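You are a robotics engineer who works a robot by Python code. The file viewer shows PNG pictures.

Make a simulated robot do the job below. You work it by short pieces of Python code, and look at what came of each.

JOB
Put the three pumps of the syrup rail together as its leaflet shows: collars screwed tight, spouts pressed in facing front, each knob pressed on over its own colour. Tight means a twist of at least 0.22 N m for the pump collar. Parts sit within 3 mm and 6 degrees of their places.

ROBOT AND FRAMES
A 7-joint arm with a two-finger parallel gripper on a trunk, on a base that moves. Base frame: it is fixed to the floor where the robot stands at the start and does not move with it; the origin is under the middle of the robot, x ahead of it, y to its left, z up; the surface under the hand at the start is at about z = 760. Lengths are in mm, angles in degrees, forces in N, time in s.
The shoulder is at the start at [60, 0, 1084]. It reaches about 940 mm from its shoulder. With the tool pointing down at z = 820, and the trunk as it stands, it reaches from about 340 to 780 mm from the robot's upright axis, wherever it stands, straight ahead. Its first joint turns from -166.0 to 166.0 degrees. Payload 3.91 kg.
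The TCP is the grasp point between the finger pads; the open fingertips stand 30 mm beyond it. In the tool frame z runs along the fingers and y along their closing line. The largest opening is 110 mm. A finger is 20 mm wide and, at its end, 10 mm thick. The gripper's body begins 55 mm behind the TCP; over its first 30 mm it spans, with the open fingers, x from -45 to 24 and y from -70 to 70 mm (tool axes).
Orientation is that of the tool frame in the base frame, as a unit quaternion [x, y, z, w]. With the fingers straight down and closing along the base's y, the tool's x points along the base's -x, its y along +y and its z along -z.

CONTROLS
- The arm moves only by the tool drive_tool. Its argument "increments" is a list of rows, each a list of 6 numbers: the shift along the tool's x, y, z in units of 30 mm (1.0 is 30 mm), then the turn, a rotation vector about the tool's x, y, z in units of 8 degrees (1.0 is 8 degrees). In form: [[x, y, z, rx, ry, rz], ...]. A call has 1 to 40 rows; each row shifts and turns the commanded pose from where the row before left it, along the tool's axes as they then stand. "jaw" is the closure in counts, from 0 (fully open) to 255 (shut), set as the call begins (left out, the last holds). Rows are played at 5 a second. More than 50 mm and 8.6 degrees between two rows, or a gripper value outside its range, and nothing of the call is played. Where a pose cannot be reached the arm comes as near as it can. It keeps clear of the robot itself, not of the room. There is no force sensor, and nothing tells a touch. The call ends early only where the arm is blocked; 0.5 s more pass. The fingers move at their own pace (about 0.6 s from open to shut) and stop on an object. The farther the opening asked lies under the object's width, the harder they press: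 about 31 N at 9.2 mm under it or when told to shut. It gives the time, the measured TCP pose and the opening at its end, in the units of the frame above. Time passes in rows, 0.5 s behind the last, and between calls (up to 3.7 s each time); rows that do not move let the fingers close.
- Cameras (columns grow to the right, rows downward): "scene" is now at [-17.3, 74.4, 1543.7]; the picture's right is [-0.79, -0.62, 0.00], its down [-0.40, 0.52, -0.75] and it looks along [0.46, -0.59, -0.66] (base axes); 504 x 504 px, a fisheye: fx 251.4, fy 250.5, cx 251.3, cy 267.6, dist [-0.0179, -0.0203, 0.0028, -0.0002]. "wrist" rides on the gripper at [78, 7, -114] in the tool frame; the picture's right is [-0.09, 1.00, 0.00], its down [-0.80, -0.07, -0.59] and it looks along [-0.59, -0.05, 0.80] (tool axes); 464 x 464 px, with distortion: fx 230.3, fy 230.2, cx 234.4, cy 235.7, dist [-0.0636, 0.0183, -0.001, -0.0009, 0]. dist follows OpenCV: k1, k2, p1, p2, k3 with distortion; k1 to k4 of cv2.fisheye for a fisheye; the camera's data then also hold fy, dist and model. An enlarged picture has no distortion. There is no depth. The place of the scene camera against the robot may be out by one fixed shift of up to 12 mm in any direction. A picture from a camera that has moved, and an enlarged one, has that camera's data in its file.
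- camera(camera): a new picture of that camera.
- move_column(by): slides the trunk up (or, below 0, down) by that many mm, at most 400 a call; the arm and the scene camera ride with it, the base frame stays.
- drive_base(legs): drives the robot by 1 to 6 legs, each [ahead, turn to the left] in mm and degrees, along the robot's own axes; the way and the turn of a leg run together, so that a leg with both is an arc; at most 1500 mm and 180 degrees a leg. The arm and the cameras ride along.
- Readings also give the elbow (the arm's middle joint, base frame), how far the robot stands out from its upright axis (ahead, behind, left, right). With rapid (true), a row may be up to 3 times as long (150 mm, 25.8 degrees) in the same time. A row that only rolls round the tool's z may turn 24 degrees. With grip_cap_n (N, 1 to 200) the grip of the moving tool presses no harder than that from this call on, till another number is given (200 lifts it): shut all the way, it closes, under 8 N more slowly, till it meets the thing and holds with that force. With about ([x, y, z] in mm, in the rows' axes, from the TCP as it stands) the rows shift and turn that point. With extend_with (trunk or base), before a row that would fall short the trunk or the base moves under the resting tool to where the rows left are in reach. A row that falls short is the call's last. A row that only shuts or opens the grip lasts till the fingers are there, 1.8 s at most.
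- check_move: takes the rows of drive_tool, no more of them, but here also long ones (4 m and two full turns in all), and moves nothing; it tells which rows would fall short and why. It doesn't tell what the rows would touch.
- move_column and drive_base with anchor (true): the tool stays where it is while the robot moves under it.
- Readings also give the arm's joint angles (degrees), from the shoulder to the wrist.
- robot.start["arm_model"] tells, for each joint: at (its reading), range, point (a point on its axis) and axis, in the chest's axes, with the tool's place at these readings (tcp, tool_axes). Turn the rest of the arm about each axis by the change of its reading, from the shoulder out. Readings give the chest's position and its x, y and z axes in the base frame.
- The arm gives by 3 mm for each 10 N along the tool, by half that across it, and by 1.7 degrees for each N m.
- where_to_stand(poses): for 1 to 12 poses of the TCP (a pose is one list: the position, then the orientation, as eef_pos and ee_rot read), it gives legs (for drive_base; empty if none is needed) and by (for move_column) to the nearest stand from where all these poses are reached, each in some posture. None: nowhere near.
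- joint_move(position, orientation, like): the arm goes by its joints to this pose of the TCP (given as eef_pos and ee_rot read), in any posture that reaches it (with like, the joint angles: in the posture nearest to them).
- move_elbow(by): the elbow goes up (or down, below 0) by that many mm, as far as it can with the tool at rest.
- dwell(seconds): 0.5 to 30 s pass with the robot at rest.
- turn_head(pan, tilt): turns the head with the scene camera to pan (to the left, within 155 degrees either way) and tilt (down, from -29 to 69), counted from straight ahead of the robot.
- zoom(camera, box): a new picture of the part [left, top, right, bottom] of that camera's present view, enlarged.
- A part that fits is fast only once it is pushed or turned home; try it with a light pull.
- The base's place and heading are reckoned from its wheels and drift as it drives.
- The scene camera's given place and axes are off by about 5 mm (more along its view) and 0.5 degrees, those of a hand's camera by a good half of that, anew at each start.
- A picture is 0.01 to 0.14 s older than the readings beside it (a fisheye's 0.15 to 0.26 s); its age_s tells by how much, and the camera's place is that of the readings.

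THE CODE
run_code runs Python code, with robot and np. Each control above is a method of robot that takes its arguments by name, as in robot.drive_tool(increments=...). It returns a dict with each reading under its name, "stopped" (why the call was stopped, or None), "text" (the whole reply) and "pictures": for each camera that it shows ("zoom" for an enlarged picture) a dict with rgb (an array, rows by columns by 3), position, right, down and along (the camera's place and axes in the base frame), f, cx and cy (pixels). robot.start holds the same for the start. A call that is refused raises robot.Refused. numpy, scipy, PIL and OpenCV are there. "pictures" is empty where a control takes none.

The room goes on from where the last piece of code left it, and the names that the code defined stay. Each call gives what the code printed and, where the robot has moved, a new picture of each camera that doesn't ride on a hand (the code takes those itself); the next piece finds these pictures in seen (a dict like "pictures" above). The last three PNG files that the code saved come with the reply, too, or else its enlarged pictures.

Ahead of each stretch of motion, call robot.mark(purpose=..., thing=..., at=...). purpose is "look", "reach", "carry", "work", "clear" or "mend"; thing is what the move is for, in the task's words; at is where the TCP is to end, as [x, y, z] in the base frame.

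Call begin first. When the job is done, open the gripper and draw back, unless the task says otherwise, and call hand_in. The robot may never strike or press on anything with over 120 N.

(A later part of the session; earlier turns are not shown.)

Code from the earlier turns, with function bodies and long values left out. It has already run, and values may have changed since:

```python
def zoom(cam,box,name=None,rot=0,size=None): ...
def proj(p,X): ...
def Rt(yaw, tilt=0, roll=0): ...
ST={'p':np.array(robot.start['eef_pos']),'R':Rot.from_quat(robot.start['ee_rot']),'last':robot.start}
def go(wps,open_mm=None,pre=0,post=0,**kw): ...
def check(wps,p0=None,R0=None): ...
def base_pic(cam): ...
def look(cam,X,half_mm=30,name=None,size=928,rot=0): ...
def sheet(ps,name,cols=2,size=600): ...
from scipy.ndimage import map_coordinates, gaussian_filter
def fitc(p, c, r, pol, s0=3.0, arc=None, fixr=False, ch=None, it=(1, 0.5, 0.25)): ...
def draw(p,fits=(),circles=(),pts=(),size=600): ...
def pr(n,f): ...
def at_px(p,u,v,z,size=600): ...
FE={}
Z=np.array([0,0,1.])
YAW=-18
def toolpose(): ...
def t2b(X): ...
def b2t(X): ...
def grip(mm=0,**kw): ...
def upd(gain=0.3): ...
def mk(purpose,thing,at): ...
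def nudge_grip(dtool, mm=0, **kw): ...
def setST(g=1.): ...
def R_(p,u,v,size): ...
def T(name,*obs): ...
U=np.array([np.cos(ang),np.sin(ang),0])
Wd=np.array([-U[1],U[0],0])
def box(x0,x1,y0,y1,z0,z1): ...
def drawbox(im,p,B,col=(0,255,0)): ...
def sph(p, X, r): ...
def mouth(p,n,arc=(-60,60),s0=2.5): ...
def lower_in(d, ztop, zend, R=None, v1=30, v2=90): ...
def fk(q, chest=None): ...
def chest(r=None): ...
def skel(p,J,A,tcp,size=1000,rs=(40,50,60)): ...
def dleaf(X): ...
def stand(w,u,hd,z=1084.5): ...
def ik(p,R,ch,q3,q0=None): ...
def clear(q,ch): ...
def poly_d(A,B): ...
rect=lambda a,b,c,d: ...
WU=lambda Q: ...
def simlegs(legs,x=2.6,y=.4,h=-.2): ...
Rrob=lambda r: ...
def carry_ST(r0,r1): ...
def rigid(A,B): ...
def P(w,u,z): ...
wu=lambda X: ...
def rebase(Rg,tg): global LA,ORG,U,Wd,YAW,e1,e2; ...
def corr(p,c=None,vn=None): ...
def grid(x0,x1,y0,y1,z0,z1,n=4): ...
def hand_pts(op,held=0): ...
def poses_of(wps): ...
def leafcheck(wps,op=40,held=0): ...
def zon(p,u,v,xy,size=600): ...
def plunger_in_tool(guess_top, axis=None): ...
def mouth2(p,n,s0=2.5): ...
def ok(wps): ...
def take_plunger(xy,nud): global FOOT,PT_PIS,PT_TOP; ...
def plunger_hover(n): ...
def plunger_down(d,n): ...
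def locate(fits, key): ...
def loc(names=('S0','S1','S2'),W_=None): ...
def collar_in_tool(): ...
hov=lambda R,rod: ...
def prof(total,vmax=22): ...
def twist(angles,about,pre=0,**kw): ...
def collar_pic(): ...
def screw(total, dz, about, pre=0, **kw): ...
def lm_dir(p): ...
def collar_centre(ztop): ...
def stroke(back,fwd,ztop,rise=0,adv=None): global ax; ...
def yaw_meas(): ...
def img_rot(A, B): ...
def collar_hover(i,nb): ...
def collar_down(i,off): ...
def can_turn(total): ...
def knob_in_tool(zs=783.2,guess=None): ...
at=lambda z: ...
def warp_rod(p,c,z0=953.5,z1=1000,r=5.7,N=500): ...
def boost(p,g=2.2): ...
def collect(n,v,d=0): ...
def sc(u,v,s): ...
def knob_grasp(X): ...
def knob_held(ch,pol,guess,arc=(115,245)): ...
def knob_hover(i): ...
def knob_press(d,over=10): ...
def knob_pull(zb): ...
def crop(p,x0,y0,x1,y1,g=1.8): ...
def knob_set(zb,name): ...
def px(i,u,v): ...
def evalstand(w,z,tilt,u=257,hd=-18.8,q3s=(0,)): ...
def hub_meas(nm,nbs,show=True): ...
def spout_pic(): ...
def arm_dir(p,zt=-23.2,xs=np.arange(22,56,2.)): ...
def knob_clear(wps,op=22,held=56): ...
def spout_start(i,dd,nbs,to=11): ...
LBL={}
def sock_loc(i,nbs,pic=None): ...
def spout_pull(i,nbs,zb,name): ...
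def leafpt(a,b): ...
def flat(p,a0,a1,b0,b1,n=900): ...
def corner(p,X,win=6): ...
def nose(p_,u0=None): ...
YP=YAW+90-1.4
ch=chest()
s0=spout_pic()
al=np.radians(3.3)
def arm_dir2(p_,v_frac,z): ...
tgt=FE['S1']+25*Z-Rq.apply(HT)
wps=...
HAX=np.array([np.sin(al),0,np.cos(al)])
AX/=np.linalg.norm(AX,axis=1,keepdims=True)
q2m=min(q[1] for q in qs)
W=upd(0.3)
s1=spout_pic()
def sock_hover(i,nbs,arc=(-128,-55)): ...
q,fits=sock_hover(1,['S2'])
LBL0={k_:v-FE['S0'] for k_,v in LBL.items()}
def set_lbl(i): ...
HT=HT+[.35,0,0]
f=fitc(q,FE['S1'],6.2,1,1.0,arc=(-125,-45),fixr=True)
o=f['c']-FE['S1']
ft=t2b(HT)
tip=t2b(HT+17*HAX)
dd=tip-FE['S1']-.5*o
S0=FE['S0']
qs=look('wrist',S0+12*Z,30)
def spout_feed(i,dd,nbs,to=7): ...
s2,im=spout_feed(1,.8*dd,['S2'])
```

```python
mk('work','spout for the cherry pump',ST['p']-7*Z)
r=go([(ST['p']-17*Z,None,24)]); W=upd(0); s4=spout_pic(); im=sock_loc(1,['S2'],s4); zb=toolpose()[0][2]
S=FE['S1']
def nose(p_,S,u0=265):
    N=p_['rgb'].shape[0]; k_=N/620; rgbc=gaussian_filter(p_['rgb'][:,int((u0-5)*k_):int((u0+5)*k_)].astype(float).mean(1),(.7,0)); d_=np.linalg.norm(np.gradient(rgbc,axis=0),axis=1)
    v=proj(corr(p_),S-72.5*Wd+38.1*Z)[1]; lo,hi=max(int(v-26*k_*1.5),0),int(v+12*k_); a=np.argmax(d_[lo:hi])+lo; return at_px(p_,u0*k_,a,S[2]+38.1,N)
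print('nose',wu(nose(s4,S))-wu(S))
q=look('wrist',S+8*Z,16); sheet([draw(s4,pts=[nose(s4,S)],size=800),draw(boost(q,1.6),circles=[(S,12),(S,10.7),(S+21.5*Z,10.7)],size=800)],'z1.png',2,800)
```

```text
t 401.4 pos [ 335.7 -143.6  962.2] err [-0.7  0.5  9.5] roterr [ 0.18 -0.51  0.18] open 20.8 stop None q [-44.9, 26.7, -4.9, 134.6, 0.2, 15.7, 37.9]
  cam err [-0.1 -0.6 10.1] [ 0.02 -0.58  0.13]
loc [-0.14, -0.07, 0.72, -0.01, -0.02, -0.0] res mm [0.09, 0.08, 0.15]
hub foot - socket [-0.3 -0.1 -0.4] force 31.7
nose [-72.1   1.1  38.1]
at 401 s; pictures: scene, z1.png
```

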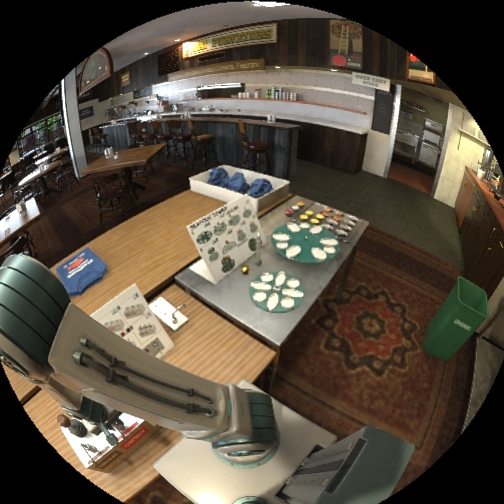

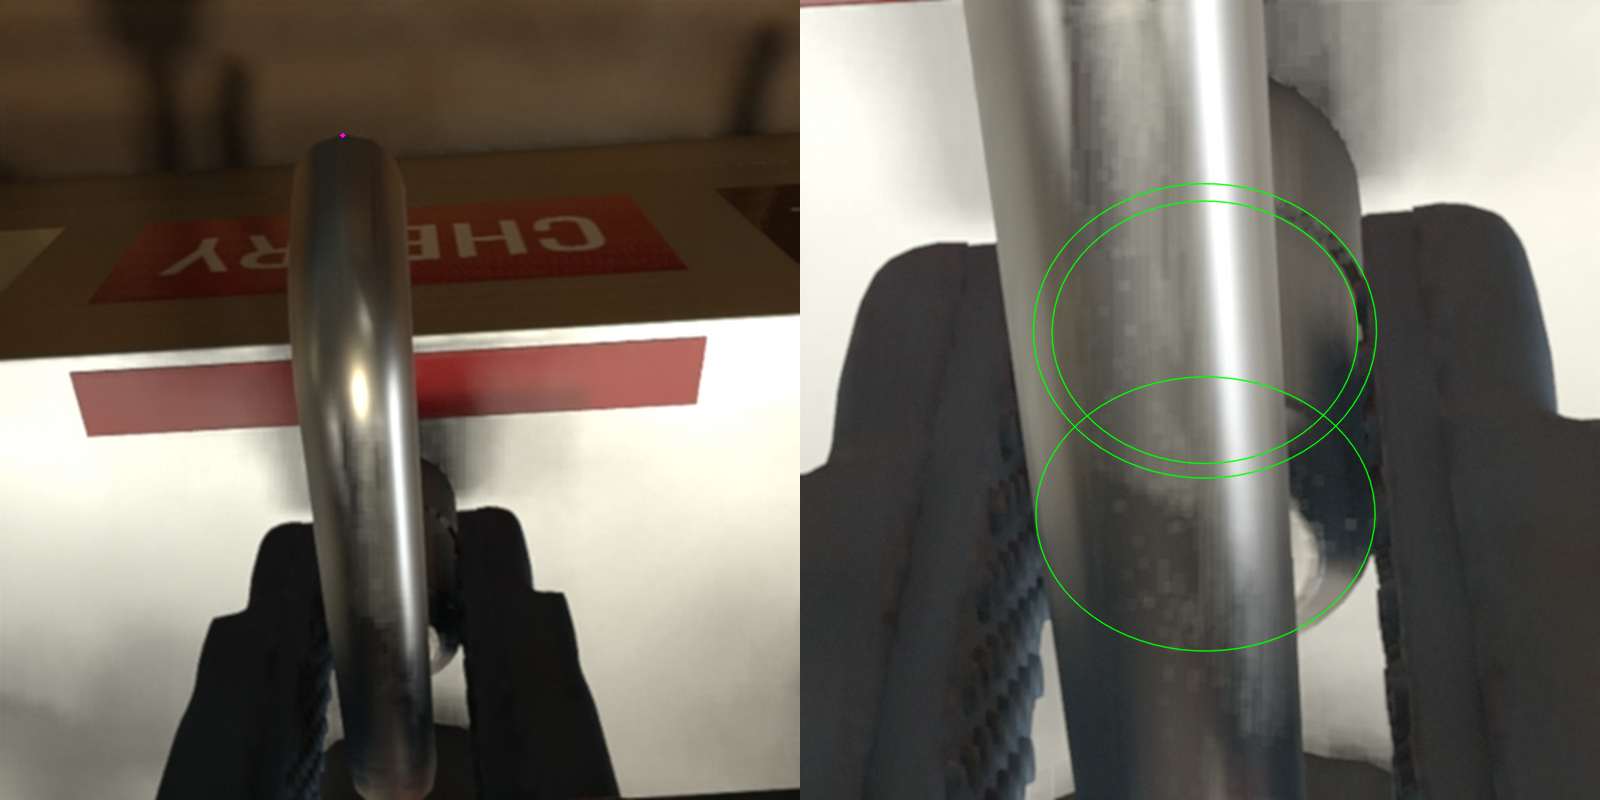

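```python
mk('clear','spout for the cherry pump',np.r_[ST['p'][:2],zb-1])
r=go([(np.r_[ST['p'][:2],zb-1],None,70)])
r=grip(44); W=upd(0.3); s11=spout_pic(); im=sock_loc(1,['S2'],s11)
print('nose',wu(nose(s11,S))-wu(S))
q=look('wrist',S+8*Z,16); sheet([draw(s11,pts=[nose(s11,S)],size=800),draw(boost(q,1.6),circles=[(S,12),(S,10.7),(S+21.5*Z,10.7)],size=800)],'z1.png',2,800)
```

```text
t 402.0 pos [ 335.8 -143.6  962.2] err [-0.6  0.5  1. ] roterr [ 0.19 -0.39  0.18] open 20.7 stop None q [-44.9, 26.5, -4.9, 134.7, 0.2, 15.9, 37.9]
t 402.5 pos [ 337.1 -145.   962.2] err [ 0.7 -0.9  1. ] roterr [-0.1  -0.    0.05] open 43.8 stop None q [-44.7, 26.8, -4.9, 134.4, 0.1, 16.3, 37.8]
  cam err [-0.1 -1.4  0.9] [-0.19  0.05  0.2 ]
loc [0.07, 0.25, 1.74, -0.02, -0.02, 0.05] res mm [0.03, 0.11, 0.13]
hub foot - socket [ 0.6  0.7 -1.7] force -1.7
nose [-72.1   1.5  38.1]
at 403 s; pictures: scene, z1.png
```

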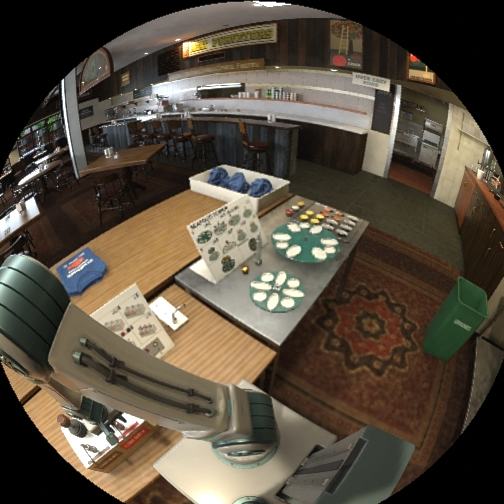

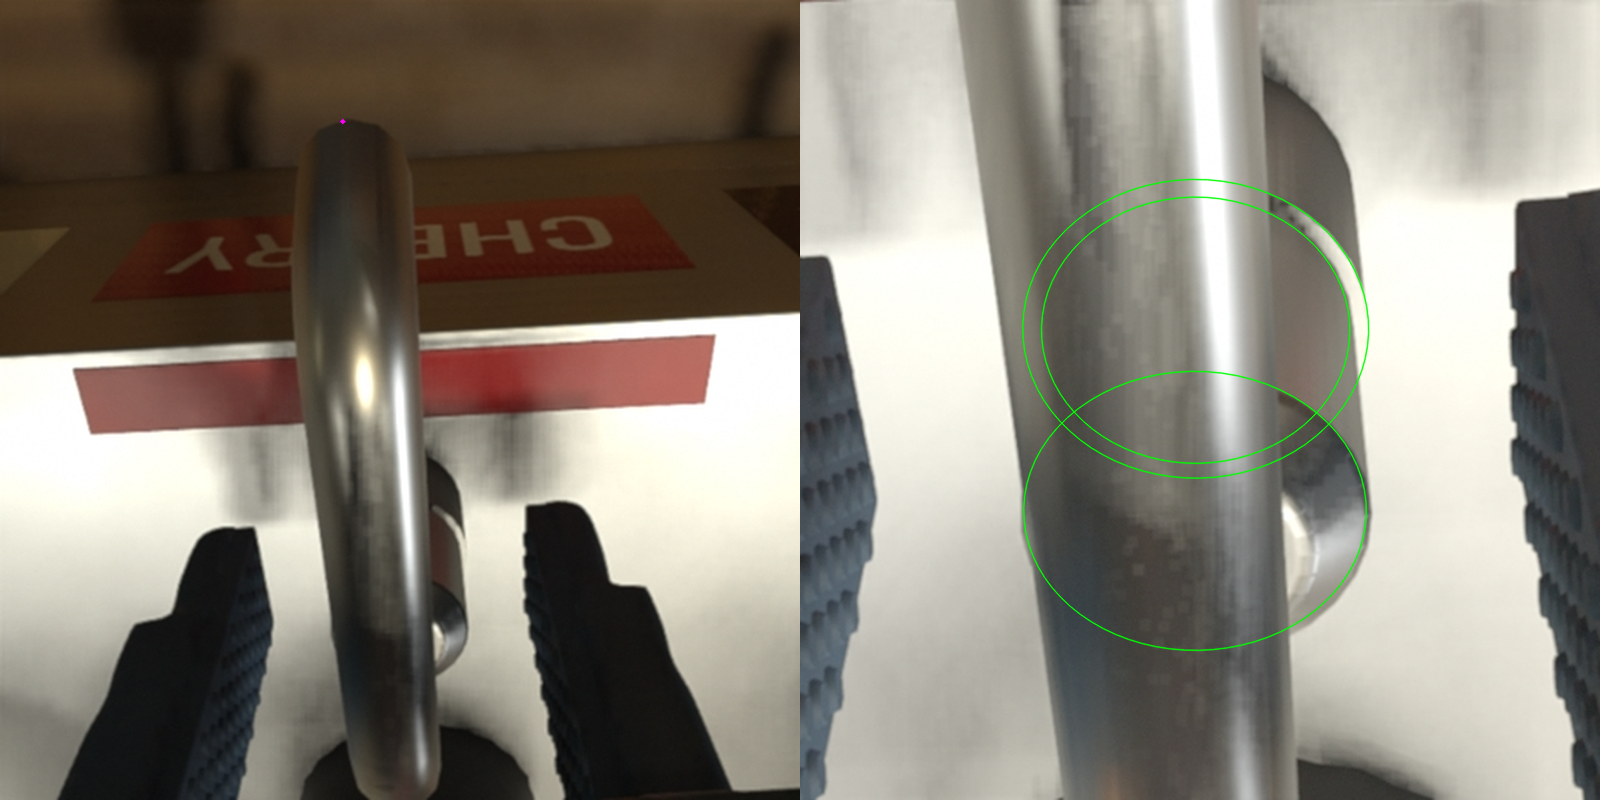

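```python
HO=-2.2*Wd+.3*U
Rp=Rt(YP,2); g=np.r_[(FE['P1']+HO)[:2],792.8]-Rp.apply([0,0,21.5]); p0=ST['p'].copy()
wps=[(np.r_[p0[:2],1076],None,200,20),(P(500,250,1085),Rt(YAW+42,2),235,80),(P(600,465,1010),Rt(YP-8,2),235,50),(np.r_[g[:2],915],Rp,235,30),(g+45*Z,Rp,200,10),(g,Rp,100)]
assert leafcheck(wps,44)>27; ok(wps); assert knob_clear(wps,44,0)>12
qs=[ik(p,R,ch,0)[0] for p,R in poses_of(wps)[::3]]; q2m=min(q[1] for q in qs); print(q2m,max(q[3] for q in qs),min(clear(q,ch).min() for q in qs)); assert q2m>8
mk('reach','spout for the vanilla pump',g)
r=go(wps); W=upd(0.3); print(np.round(clear(np.array(r['joint angles']),chest())))
def holes():
    out=[]
    for nm in ('P2','P3'):
        X=np.r_[FE[nm][:2],780.9]; q=look('wrist',X,14); f=fitc(q,X+HO,5.15,1,3); print(nm,'hole',wu(f['c'])-wu(X),round(f['r'],2),round(f['rms'],2)); out.append(f['c']-X)
    return out
o2,o3=holes(); h=FE['P1']; p=look('wrist',h-8*Z,22)
f=fitc(p,h+2*o2-o3+.7*U,10.7,0,1.2,arc=(-140,-45),fixr=True); pr('P1',f); print(wu(f['c'])-wu(h)); kt=b2t(np.r_[f['c'][:2],793.7]); print(kt)
sheet([W,draw(p,[f])],'z1.png',2,700)
```

```text
hand to leaflet 35 at [633.8 471.5 898.3] rows 21
21 every row is in reach
hand to knobs 23.7
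9.642105274927534 134.24345270599062 33.87072018432457
t 407.2 pos [ 453.8 -648.9  812.2] err [ 1.2 -0.8 -2.1] roterr [ 0.29  0.38 -0.18] open 43.8 stop None q [21.8, 66.2, 0.8, 78.5, 1.9, 36.5, -112.2]
  cam err [ 1.1 -0.1 -4. ] [ 0.23  0.32 -0.22]
[ 58.  49.  34. 152. 318.]
P2 hole [-3.8 -1.2  0. ] 5.08 0.03
P3 hole [-5.6 -2.2  0. ] 5.08 0.04
P1 [ 453.42 -647.41  802.4 ] r 10.70 rms 0.03 n 19
[-1.7  0.2  0. ]
[-0.   0.4 16.6]
at 407 s; pictures: scene, z1.png
```

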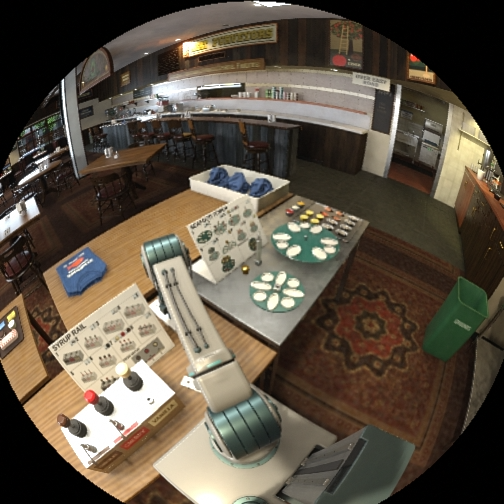

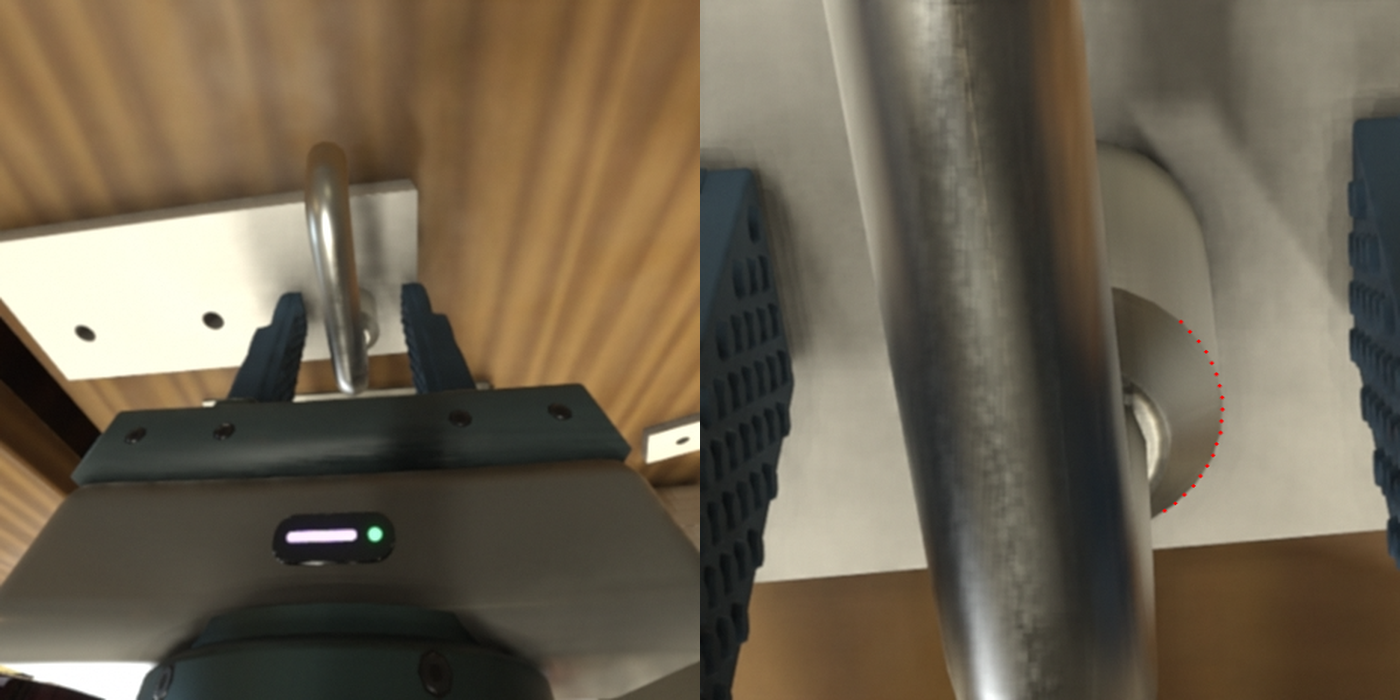

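```python
d=[-1.5,.4,-1.5]; mk('reach','spout for the vanilla pump',ST['p']+ST['R'].apply(d))
r=nudge_grip(d,0); W=upd(0)
o2,o3=holes(); p=look('wrist',h-8*Z,22)
f=fitc(p,h+2*o2-o3+.5*U,10.7,0,1.0,arc=(-140,-45),fixr=True); pr('P1',f); print(wu(f['c'])-wu(h),b2t(f['c']))
s0=spout_pic(); dz=-((o3-o2)@Wd)/69.6*143-1.0; print('camera higher by',dz)
sheet([draw(p,[f]),s0],'z1.png',2,800)
```

```text
t 407.9 pos [ 452.2 -646.8  815.5] err [-0.9 -0.1  0.6] roterr [-0.32  0.04 -0.13] open 20.8 stop None q [21.6, 65.6, 0.6, 79.3, 1.8, 35.7, -111.9]
  cam err [ 0.4 -1.4 -0. ] [-0.32  0.   -0.15]
P2 hole [-2.  -2.1  0. ] 5.18 0.04
P3 hole [-2.5 -3.   0. ] 5.17 0.04
P1 [ 453.8 -646.   802.4] r 10.70 rms 0.14 n 13
[-1.8 -1.3  0. ] [-1.8  0.4 12.6]
camera higher by 0.15610841993938251
at 408 s; pictures: scene, z1.png
```

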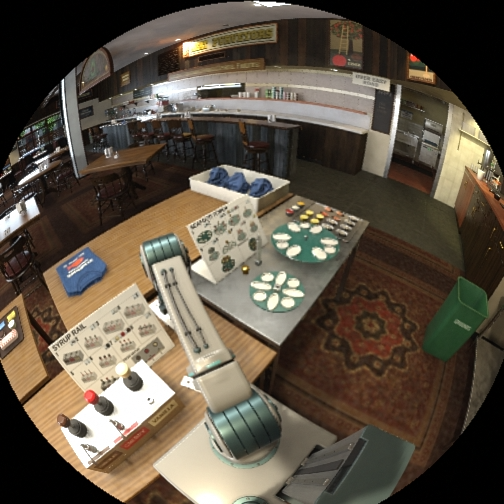

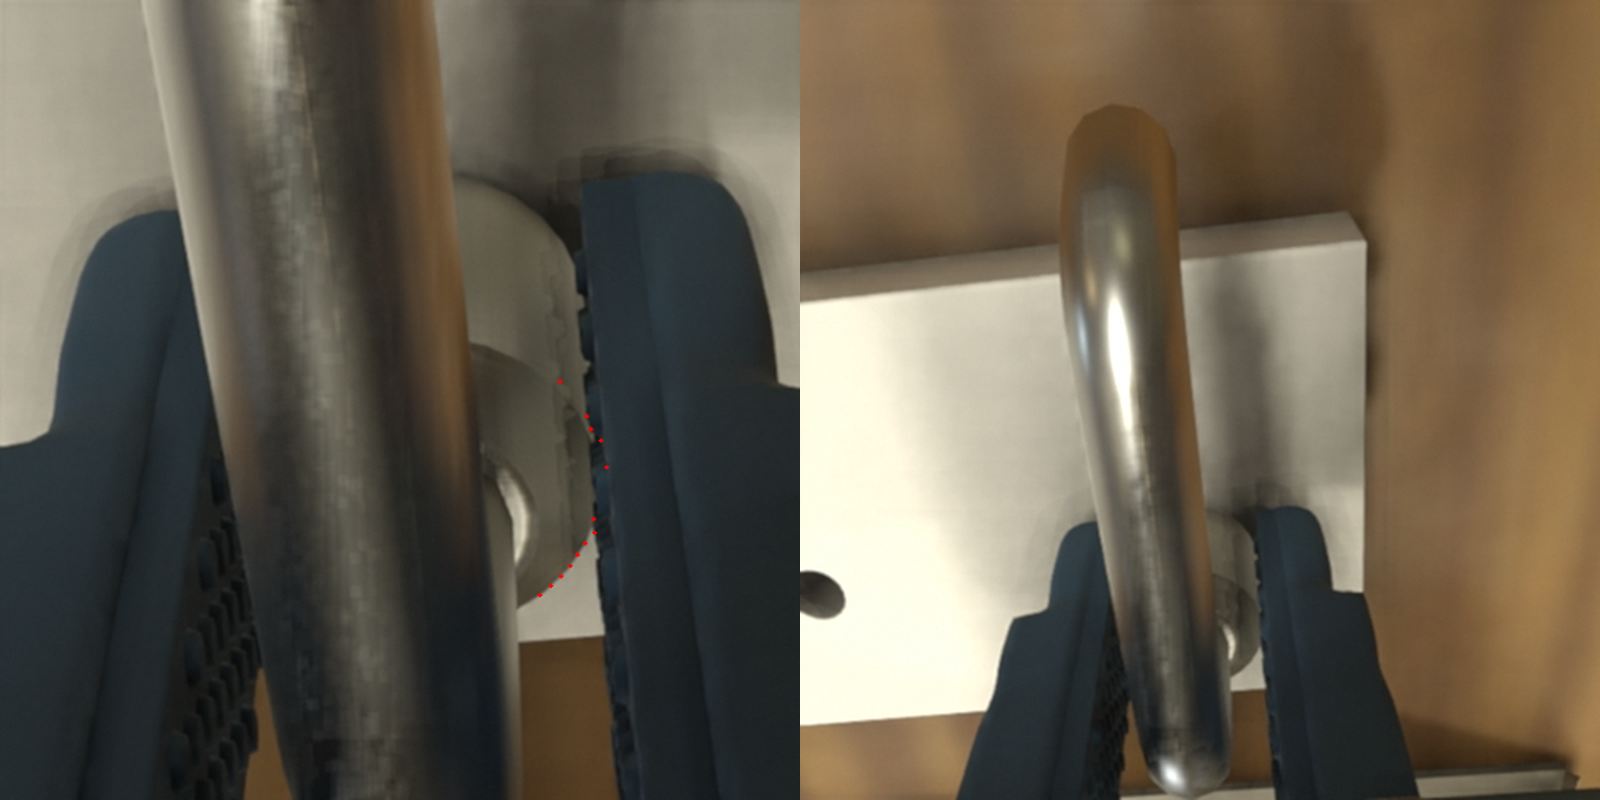

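```python
al=np.radians(.4); HAX=np.array([np.sin(al),0,np.cos(al)]); HT=np.array([-2.0,0,13.0])+21.5*HAX
nb=b2t(at_px(s0,319.5,240,840,800)); a_=np.degrees(np.arctan2(*(nb-HT)[[1,0]])); print(HT,nb,a_)
Rq=Rt(YAW+a_-.4,.4); tgt=FE['S2']+25*Z-Rq.apply(HT); print(wu(tgt))
p0=ST['p'].copy()
wps=[(p0+26*Z,None,70),(p0+95*Z,None,220,35),(P(520,450,975),Rt(YP-25,2),235,60),(P(395,300,1025),Rt(YAW+22,1),235,50),(P(371,185,1030),Rq,200,20),(np.r_[tgt[:2],1010],Rq,160,10),(tgt,Rq,100)]
leafcheck(wps,22,56); knob_clear(wps); r_=check(wps)
for p,R in poses_of(wps)[::3]:
    q,e=ik(p,R,ch,0); print(wu(p),np.round(q),round(e),np.round(clear(q,ch)))
```

```text
[-1.8  0.  34.5] [ 62.1  -0.4 -27. ] -0.3150906407655069
[368.9 164.8 986.1]
hand to leaflet 34 at [629.4 469.3 900.3] rows 18
hand to knobs 24.9
18 every row is in reach
[634.2 470.1 820.1] [  21.   65.    0.   79.    3.   37. -113.] 0 [ 60.  51.  32. 151. 324.]
[634.2 470.1 839.1] [  21.   63.    0.   80.    3.   38. -113.] 0 [ 65.  56.  33. 151. 337.]
[631.8 469.7 881. ] [  21.   58.    0.   83.    3.   40. -112.] 0 [ 82.  73.  40. 154. 368.]
[597.7 463.7 930.7] [  22.   49.    0.   93.    3.   39. -106.] 0 [129. 120.  69. 175. 428.]
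[543.3 449.7 961. ] [ 23.  39.   0. 106.   3.  35. -95.] 0 [181. 172. 118. 217. 488.]
[497.2 420.8 983.8] [ 22.  31.   0. 117.   3.  31. -81.] 0 [225. 216. 161. 258. 538.]
[459.4 377.2 999.3] [ 18.  25.   0. 127.   3.  28. -65.] 0 [263. 254. 200. 295. 578.]
[ 422.2  332.5 1014.1] [ 13.  18.   0. 135.   2.  27. -46.] 0 [303. 294. 240. 342. 617.]
[ 395.5  284.4 1023.9] [  5.  13.   0. 140.   1.  26. -26.] 0 [332. 323. 269. 379. 645.]
[ 381.1  233.4 1027.9] [ -5.  11.   0. 143.   0.  26.  -5.] 0 [346. 337. 285. 399. 658.]
[ 371.6  184.4 1022.7] [-15.  11.   0. 143.  -0.  25.  14.] 0 [352. 343. 291. 408. 656.]
[368.9 164.8 996.7] [-18.  16.   0. 143.  -0.  20.  19.] 0 [342. 333. 281. 398. 630.]
at 408 s; pictures: scene
```

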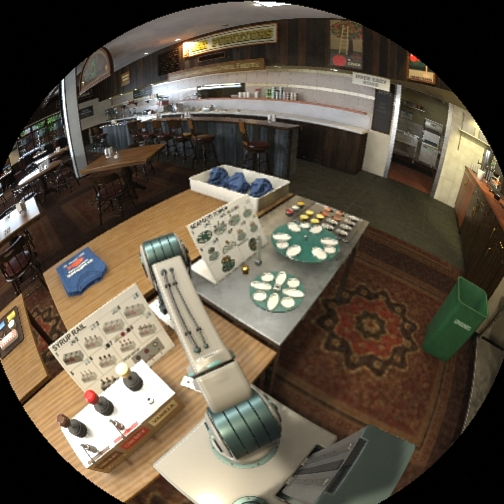

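```python
ok(wps); mk('carry','spout for the vanilla pump',tgt)
r=go(wps); W=upd(0.3); s1=spout_pic(); set_lbl(2)
S=FE['S2']; q=look('wrist',S,14)
im=sock_loc(2,[],s1)
f=fitc(q,S,6.2,1,1.0,arc=(-125,-45),fixr=True); pr('S2',f); o=f['c']-S; print('mouth off',wu(f['c'])-wu(S))
ft=t2b(HT); tip=t2b(HT+17*HAX); dd=tip-S-o; print('tip',wu(tip)-wu(S))
S1=FE['S1']; qs=look('wrist',S1+12*Z,30)
sheet([im,draw(q,[f],circles=[(S,12),(ft,10.7)]),W,draw(boost(qs,1.3),circles=[(S1,12),(S1+21.5*Z,10.7)])],'z1.png',2,750)
```

```text
18 every row is in reach
t 411.9 pos [ 295.2 -274.   983.6] err [-1.2 -0.2 -2.5] roterr [0.2  0.13 0.03] open 20.8 stop None q [-31.6, 19.2, -14.5, 143.7, 15.4, 18.1, 3.1]
  cam err [-0.1 -0.2 -1.1] [0.19 0.28 0.19]
loc [-0.27, 0.36, 1.39, -0.02, -0.01, 0.03] res mm [0.08, 0.06]
hub foot - socket [ 0.9  0.6 23.1] force -4.7
S2 [ 298.49 -274.49  926.57] r 6.20 rms 0.02 n 12
mouth off [ 0.1 -0.   0. ]
tip [0.8 0.5 6.1]
at 412 s; pictures: scene, z1.png
```

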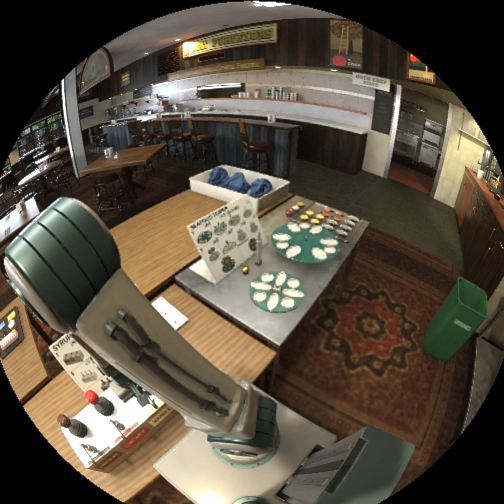

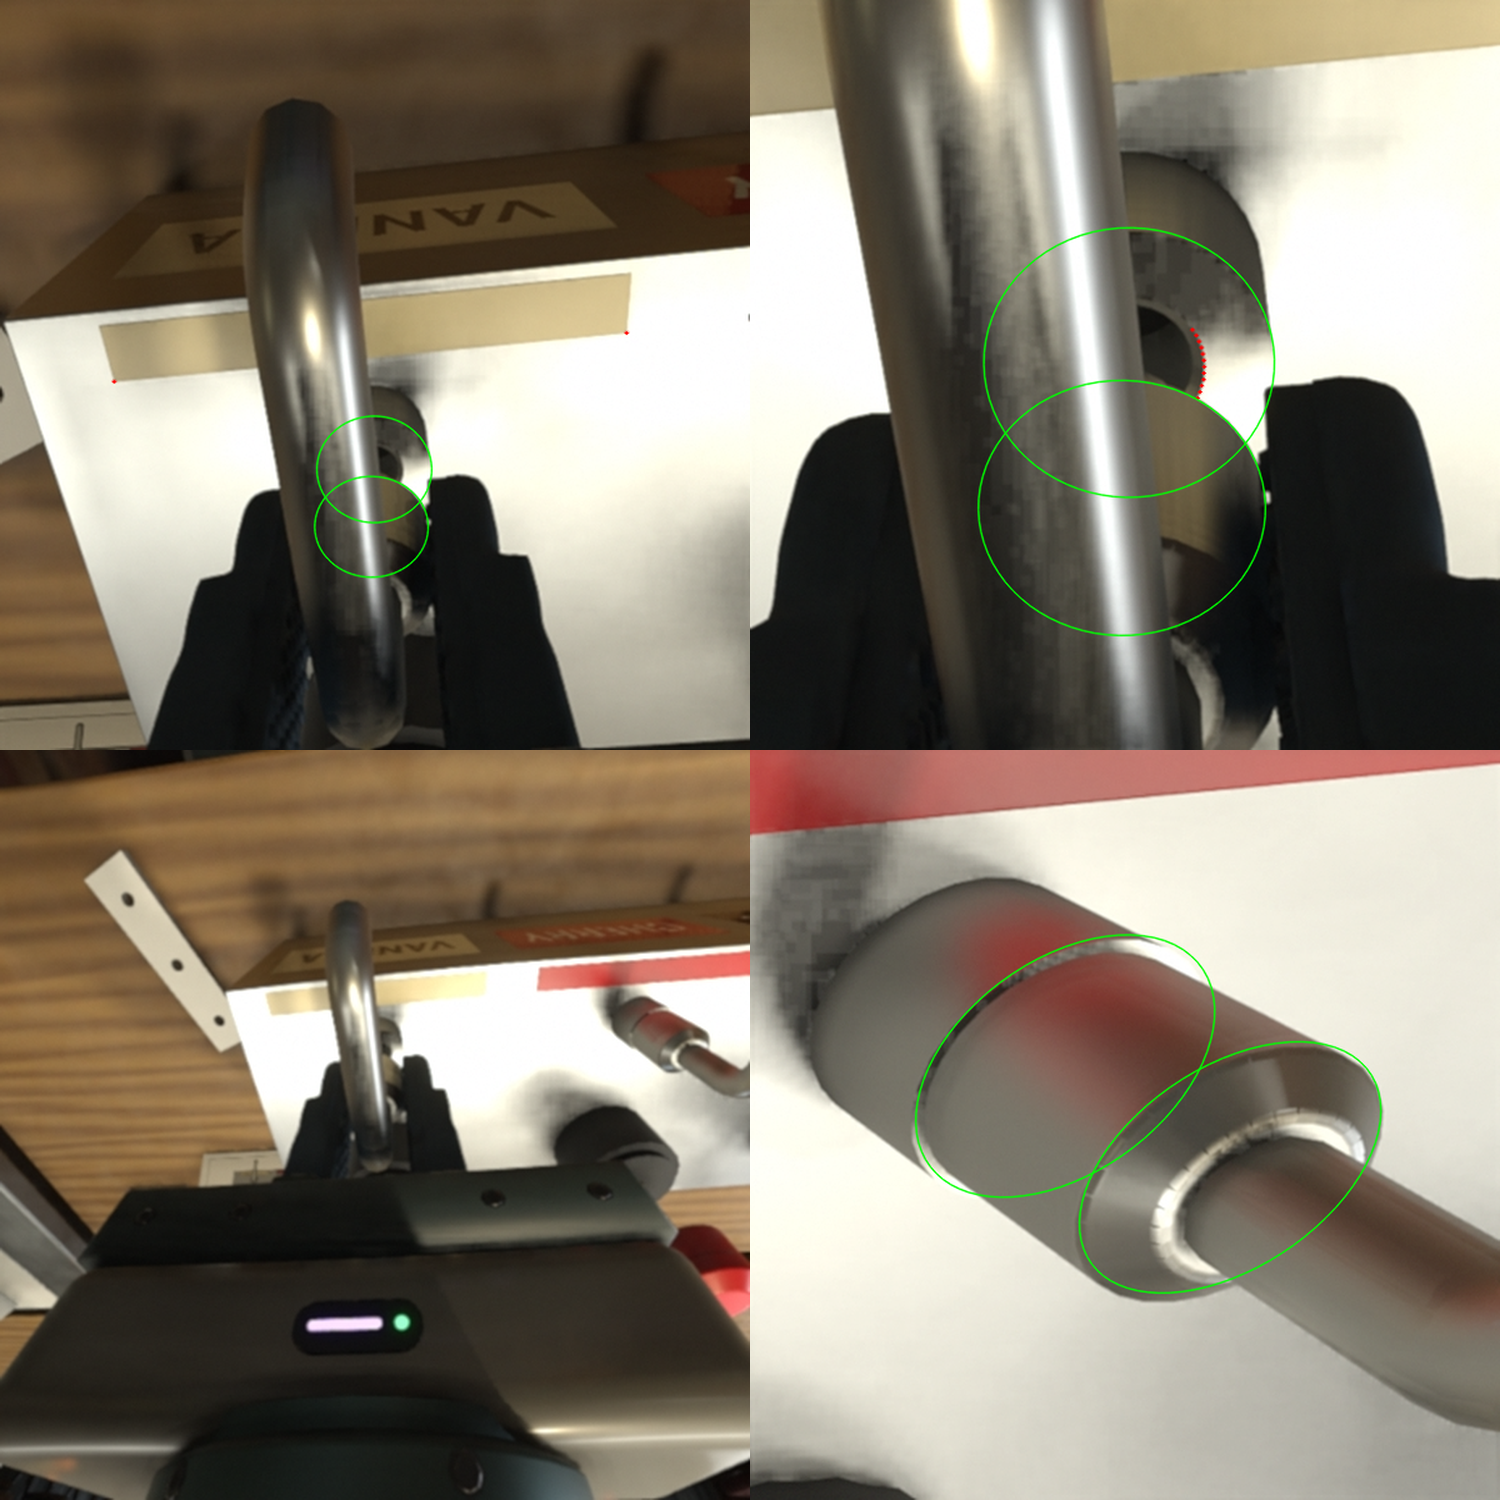

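```python
mk('carry','spout for the vanilla pump',S-ST['R'].apply(HT))
s2,im=spout_feed(2,.8*dd,[]); sheet([s1,im],'z1.png',2,700)
print('nose',wu(nose(s2,S+7*Z,247))-wu(S)); print(check([(ST['p']-17*Z,None,24)])['text'])
```

```text
t 413.0 pos [ 295.1 -272.7  969.1] err [-0.7  0.5  1. ] roterr [0.28 0.17 0.24] open 20.8 stop None q [-29.0, 21.8, -11.7, 144.0, 17.5, 15.1, 1.0]
  cam err [-0.3 -0.4  0.4] [0.26 0.11 0.23]
loc [-0.15, 1.04, 0.48, -0.02, -0.01, 0.03] res mm [0.05, 0.03]
hub foot - socket [0.1 0.3 7.7] force 2.2
nose [-71.8   0.9  45.1]
4 every row is in reach
every row is in reach
at 413 s; pictures: scene, z1.png
```

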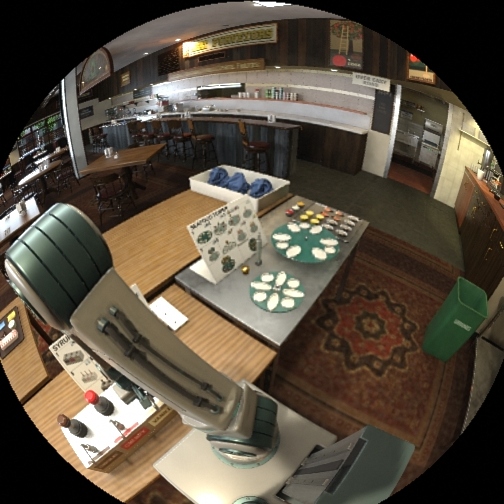

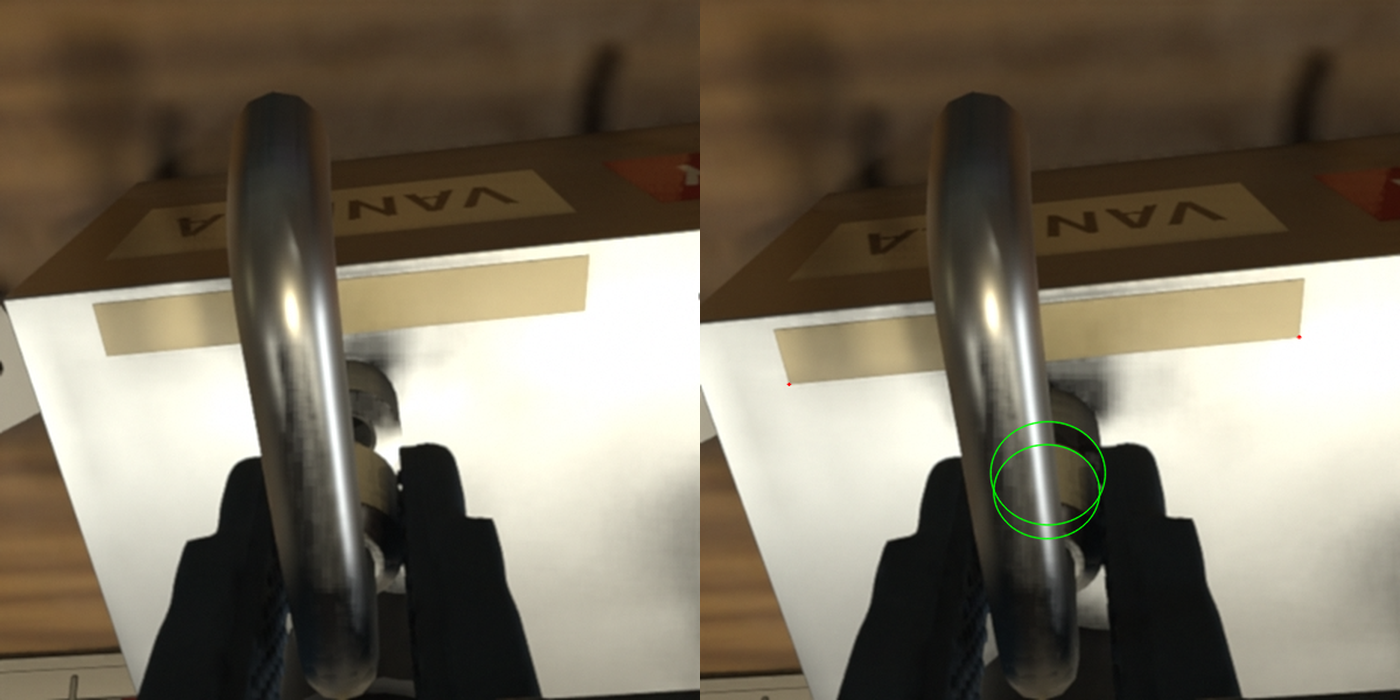

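```python
mk('work','spout for the vanilla pump',ST['p']-7*Z)
r=go([(ST['p']-17*Z,None,24)]); W=upd(0); s4=spout_pic(); im=sock_loc(2,[],s4); zb=toolpose()[0][2]
print('nose',wu(nose(s4,S,244))-wu(S))
q=look('wrist',S+8*Z,16); sheet([draw(s4,pts=[nose(s4,S,244)],size=800),draw(boost(q,1.6),circles=[(S,12),(S,10.7),(S+21.5*Z,10.7)],size=800)],'z1.png',2,800)
```

```text
t 414.2 pos [ 295.9 -272.1  960.4] err [0.1 1.1 9.3] roterr [ 0.11 -0.15  0.13] open 20.8 stop None q [-27.8, 23.5, -10.3, 144.0, 18.5, 13.2, 0.3]
  cam err [ 1.3  0.4 10.9] [ 0.16 -0.13  0.07]
loc [-1.1, -1.01, 0.85, 0.01, -0.02, -0.01] res mm [0.05, 0.04]
hub foot - socket [-0.1 -0.1 -0.3] force 32.2
nose [-72.4   0.5  38.1]
at 414 s; pictures: scene, z1.png
```

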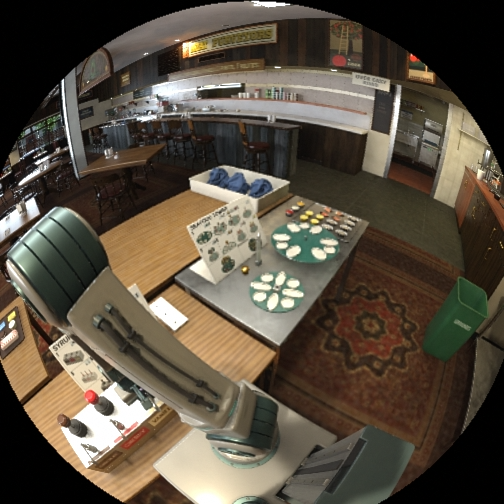

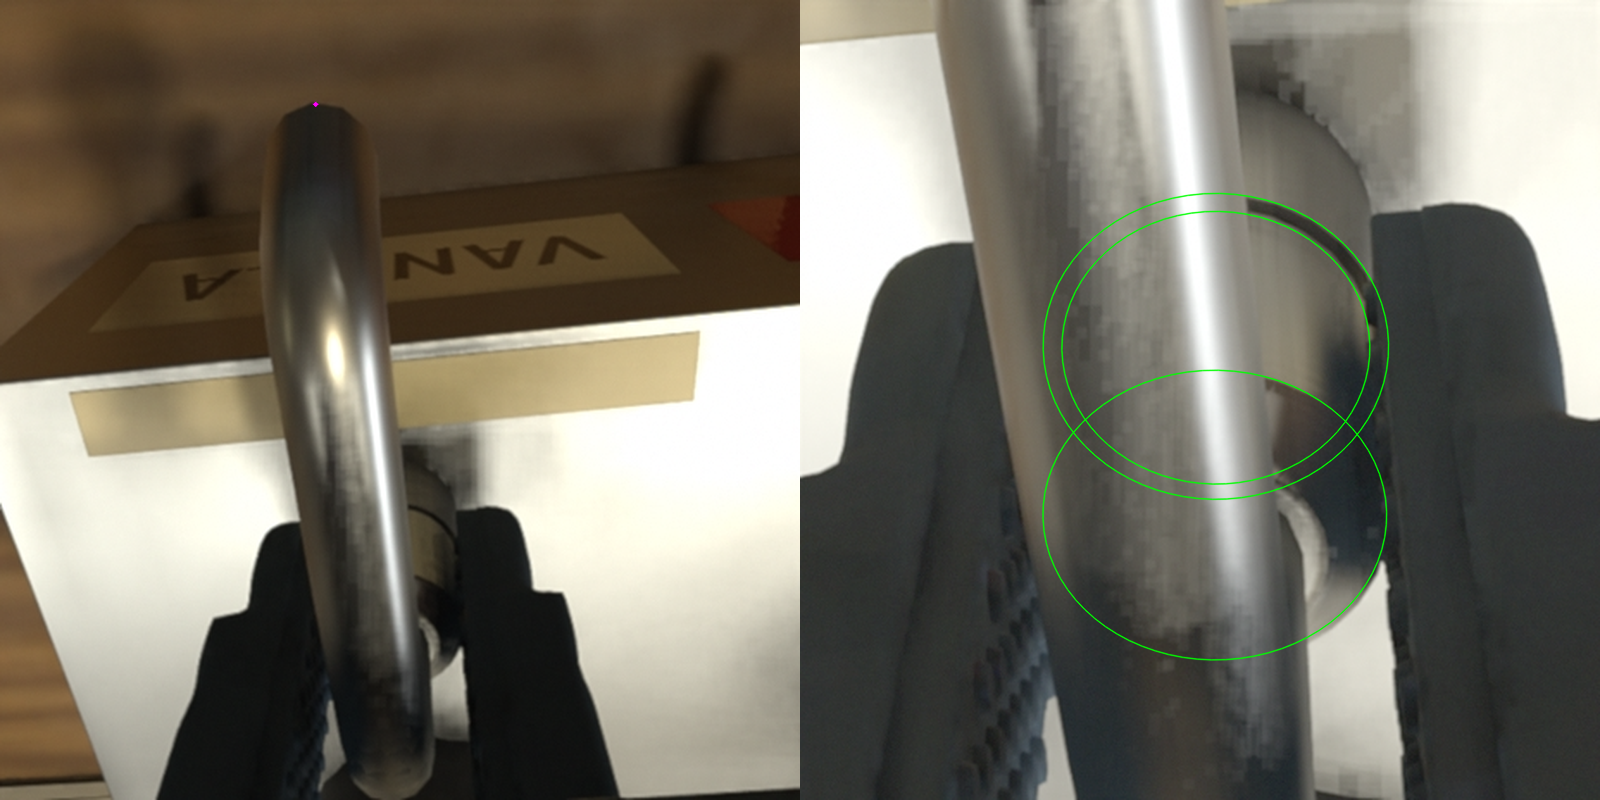

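```python
mk('clear','spout for the vanilla pump',np.r_[ST['p'][:2],zb-1])
r=go([(np.r_[ST['p'][:2],zb-1],None,70)])
r=grip(60); W=upd(0.3); s11=spout_pic(); im=sock_loc(2,[],s11)
print('nose',wu(nose(s11,S,246))-wu(S))
q=look('wrist',S+8*Z,16); sheet([draw(s11,pts=[nose(s11,S,246)],size=800),draw(boost(q,1.6),circles=[(S,12),(S,10.7),(S+21.5*Z,10.7)],size=800)],'z1.png',2,800)
p0=ST['p'].copy(); e_=P(430,400,1075)
wps=[(np.r_[p0[:2],1048],None,200,20),(P(378,270,1062),None,220,40),(e_,Rt(YAW),220)]
leafcheck(wps,60); knob_clear(wps,60,0); r_=check(wps)
for p,R in poses_of(wps)[::2]:
    q,e=ik(p,R,ch,0); print(wu(p),np.round(q),round(e))
```

```text
t 414.9 pos [ 295.9 -272.1  960.4] err [0.1 1.1 0.7] roterr [ 0.24 -0.06  0.13] open 20.8 stop None q [-28.0, 23.2, -10.4, 144.1, 18.3, 13.3, 0.5]
t 415.5 pos [ 295.3 -274.1  961.2] err [-0.5 -0.9  1.5] roterr [ 0.22 -0.17  0.13] open 59.9 stop None q [-27.8, 23.2, -10.3, 144.1, 18.3, 13.2, 0.4]
  cam err [-0.5  0.   0.7] [ 0.09 -0.18  0.16]
loc [-0.73, 1.67, 1.01, -0.03, -0.04, 0.08] res mm [0.12, 0.09]
hub foot - socket [ 0.7  0.7 -0.4] force 2.0
nose [-72.5   0.9  38.1]
hand to leaflet 240 at [ 430.  400. 1075.] rows 10
hand to knobs 19.1
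10 every row is in reach
[368.  164.6 965.8] [-18.  22.   0. 144.  -0.  14.  18.] 0
[368.  164.6 985.7] [-18.  18.   0. 144.  -0.  18.  18.] 0
[ 368.1  165.5 1019.2] [-18.  12.   0. 143.  -0.  25.  18.] 0
[ 369.9  184.8 1045.8] [-14.   7.   0. 142.   0.  30.  14.] 0
[ 373.9  224.2 1055.9] [ -7.   6.   0. 142.   0.  32.   7.] 0
[ 380.8  266.  1061.1] [  1.   5.   0. 141.   0.  33.  -2.] 0
[ 393.1  306.7 1065.6] [  9.   7.   0. 138.   0.  35.  -9.] 0
[ 408.3  345.7 1069.6] [ 15.   9.   0. 134.   0.  37. -15.] 0
[ 421.   377.6 1072.8] [ 19.  11.   0. 130.   0.  39. -20.] 0
[ 428.1  395.2 1074.5] [ 21.  13.   0. 128.   0.  40. -22.] 0
at 416 s; pictures: scene, z1.png
```

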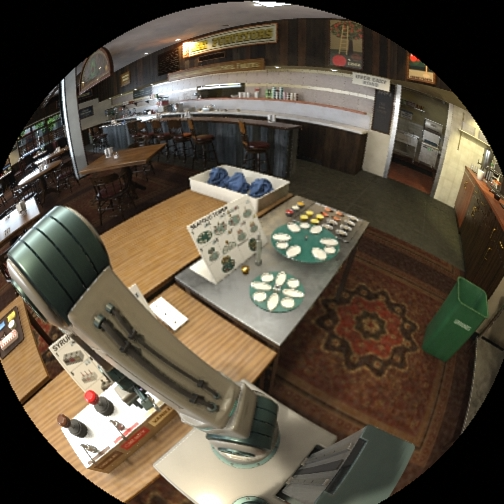

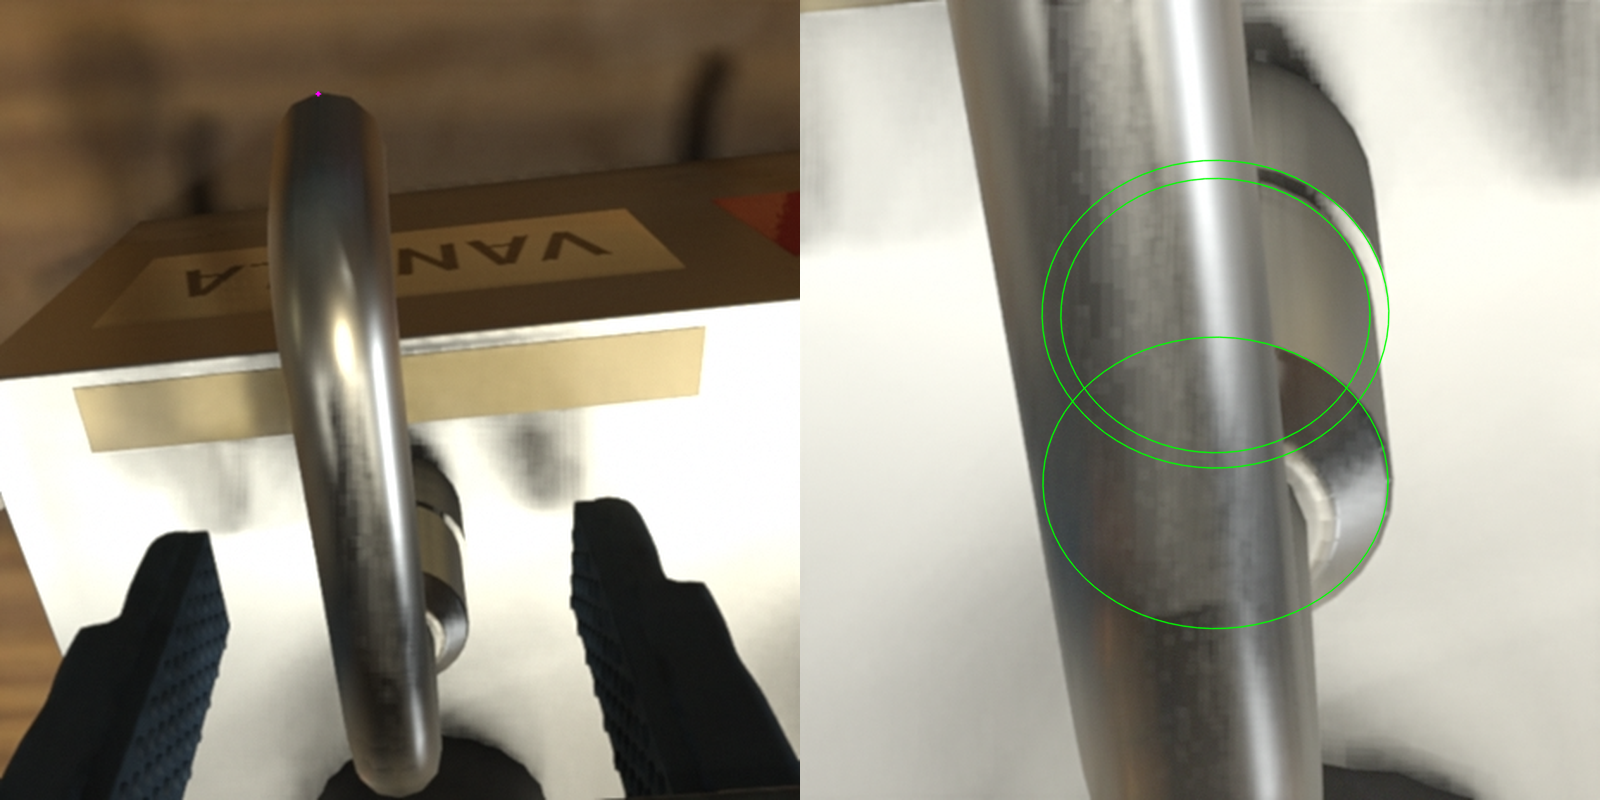

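```python
e_=P(440,400,1048)
wps=[(np.r_[p0[:2],1042],None,200,14),(P(385,275,1044),None,220,40),(e_,Rt(YAW),220)]
leafcheck(wps,110); assert knob_clear(wps,110,0)>12; ok(wps)
mk('clear','syrup rail',e_)
r=go(wps,open_mm=110); W=upd(0.3)
s=dict(base_pic('scene'),cam='scene',t=ST['last']['time'])
def szoom(X,h):
    c=proj(corr(s),X); b=[int(c[0])-h,int(c[1])-h,int(c[0])+h,int(c[1])+h]
    dy=max(0,b[3]-504); b[1]-=dy; b[3]-=dy
    z_=zoom('scene',b); z_['cam']='scene'; z_['t']=s['t']; return z_
F=[szoom(np.r_[(FE['H%d'%i]-45*Wd)[:2],965],30) for i in range(3)]
sheet(F+[szoom(P(430,30,930),66),W,szoom(P(620,330,850),80)],'z1.png',3,640)
```

```text
hand to leaflet 218 at [ 440.  400. 1048.] rows 10
hand to knobs 19.1
10 every row is in reach
t 418.1 pos [ 290.9 -519.2 1048.3] err [0.4 0.3 0.3] roterr [ 0.08 -0.24 -0.1 ] open 110.1 stop None q [-5.0, 19.3, -29.8, 126.7, 15.7, 37.4, -36.7]
  cam err [1.6 1.7 2.4] [-0.01 -0.1  -0.05]
at 418 s; pictures: scene, z1.png
```

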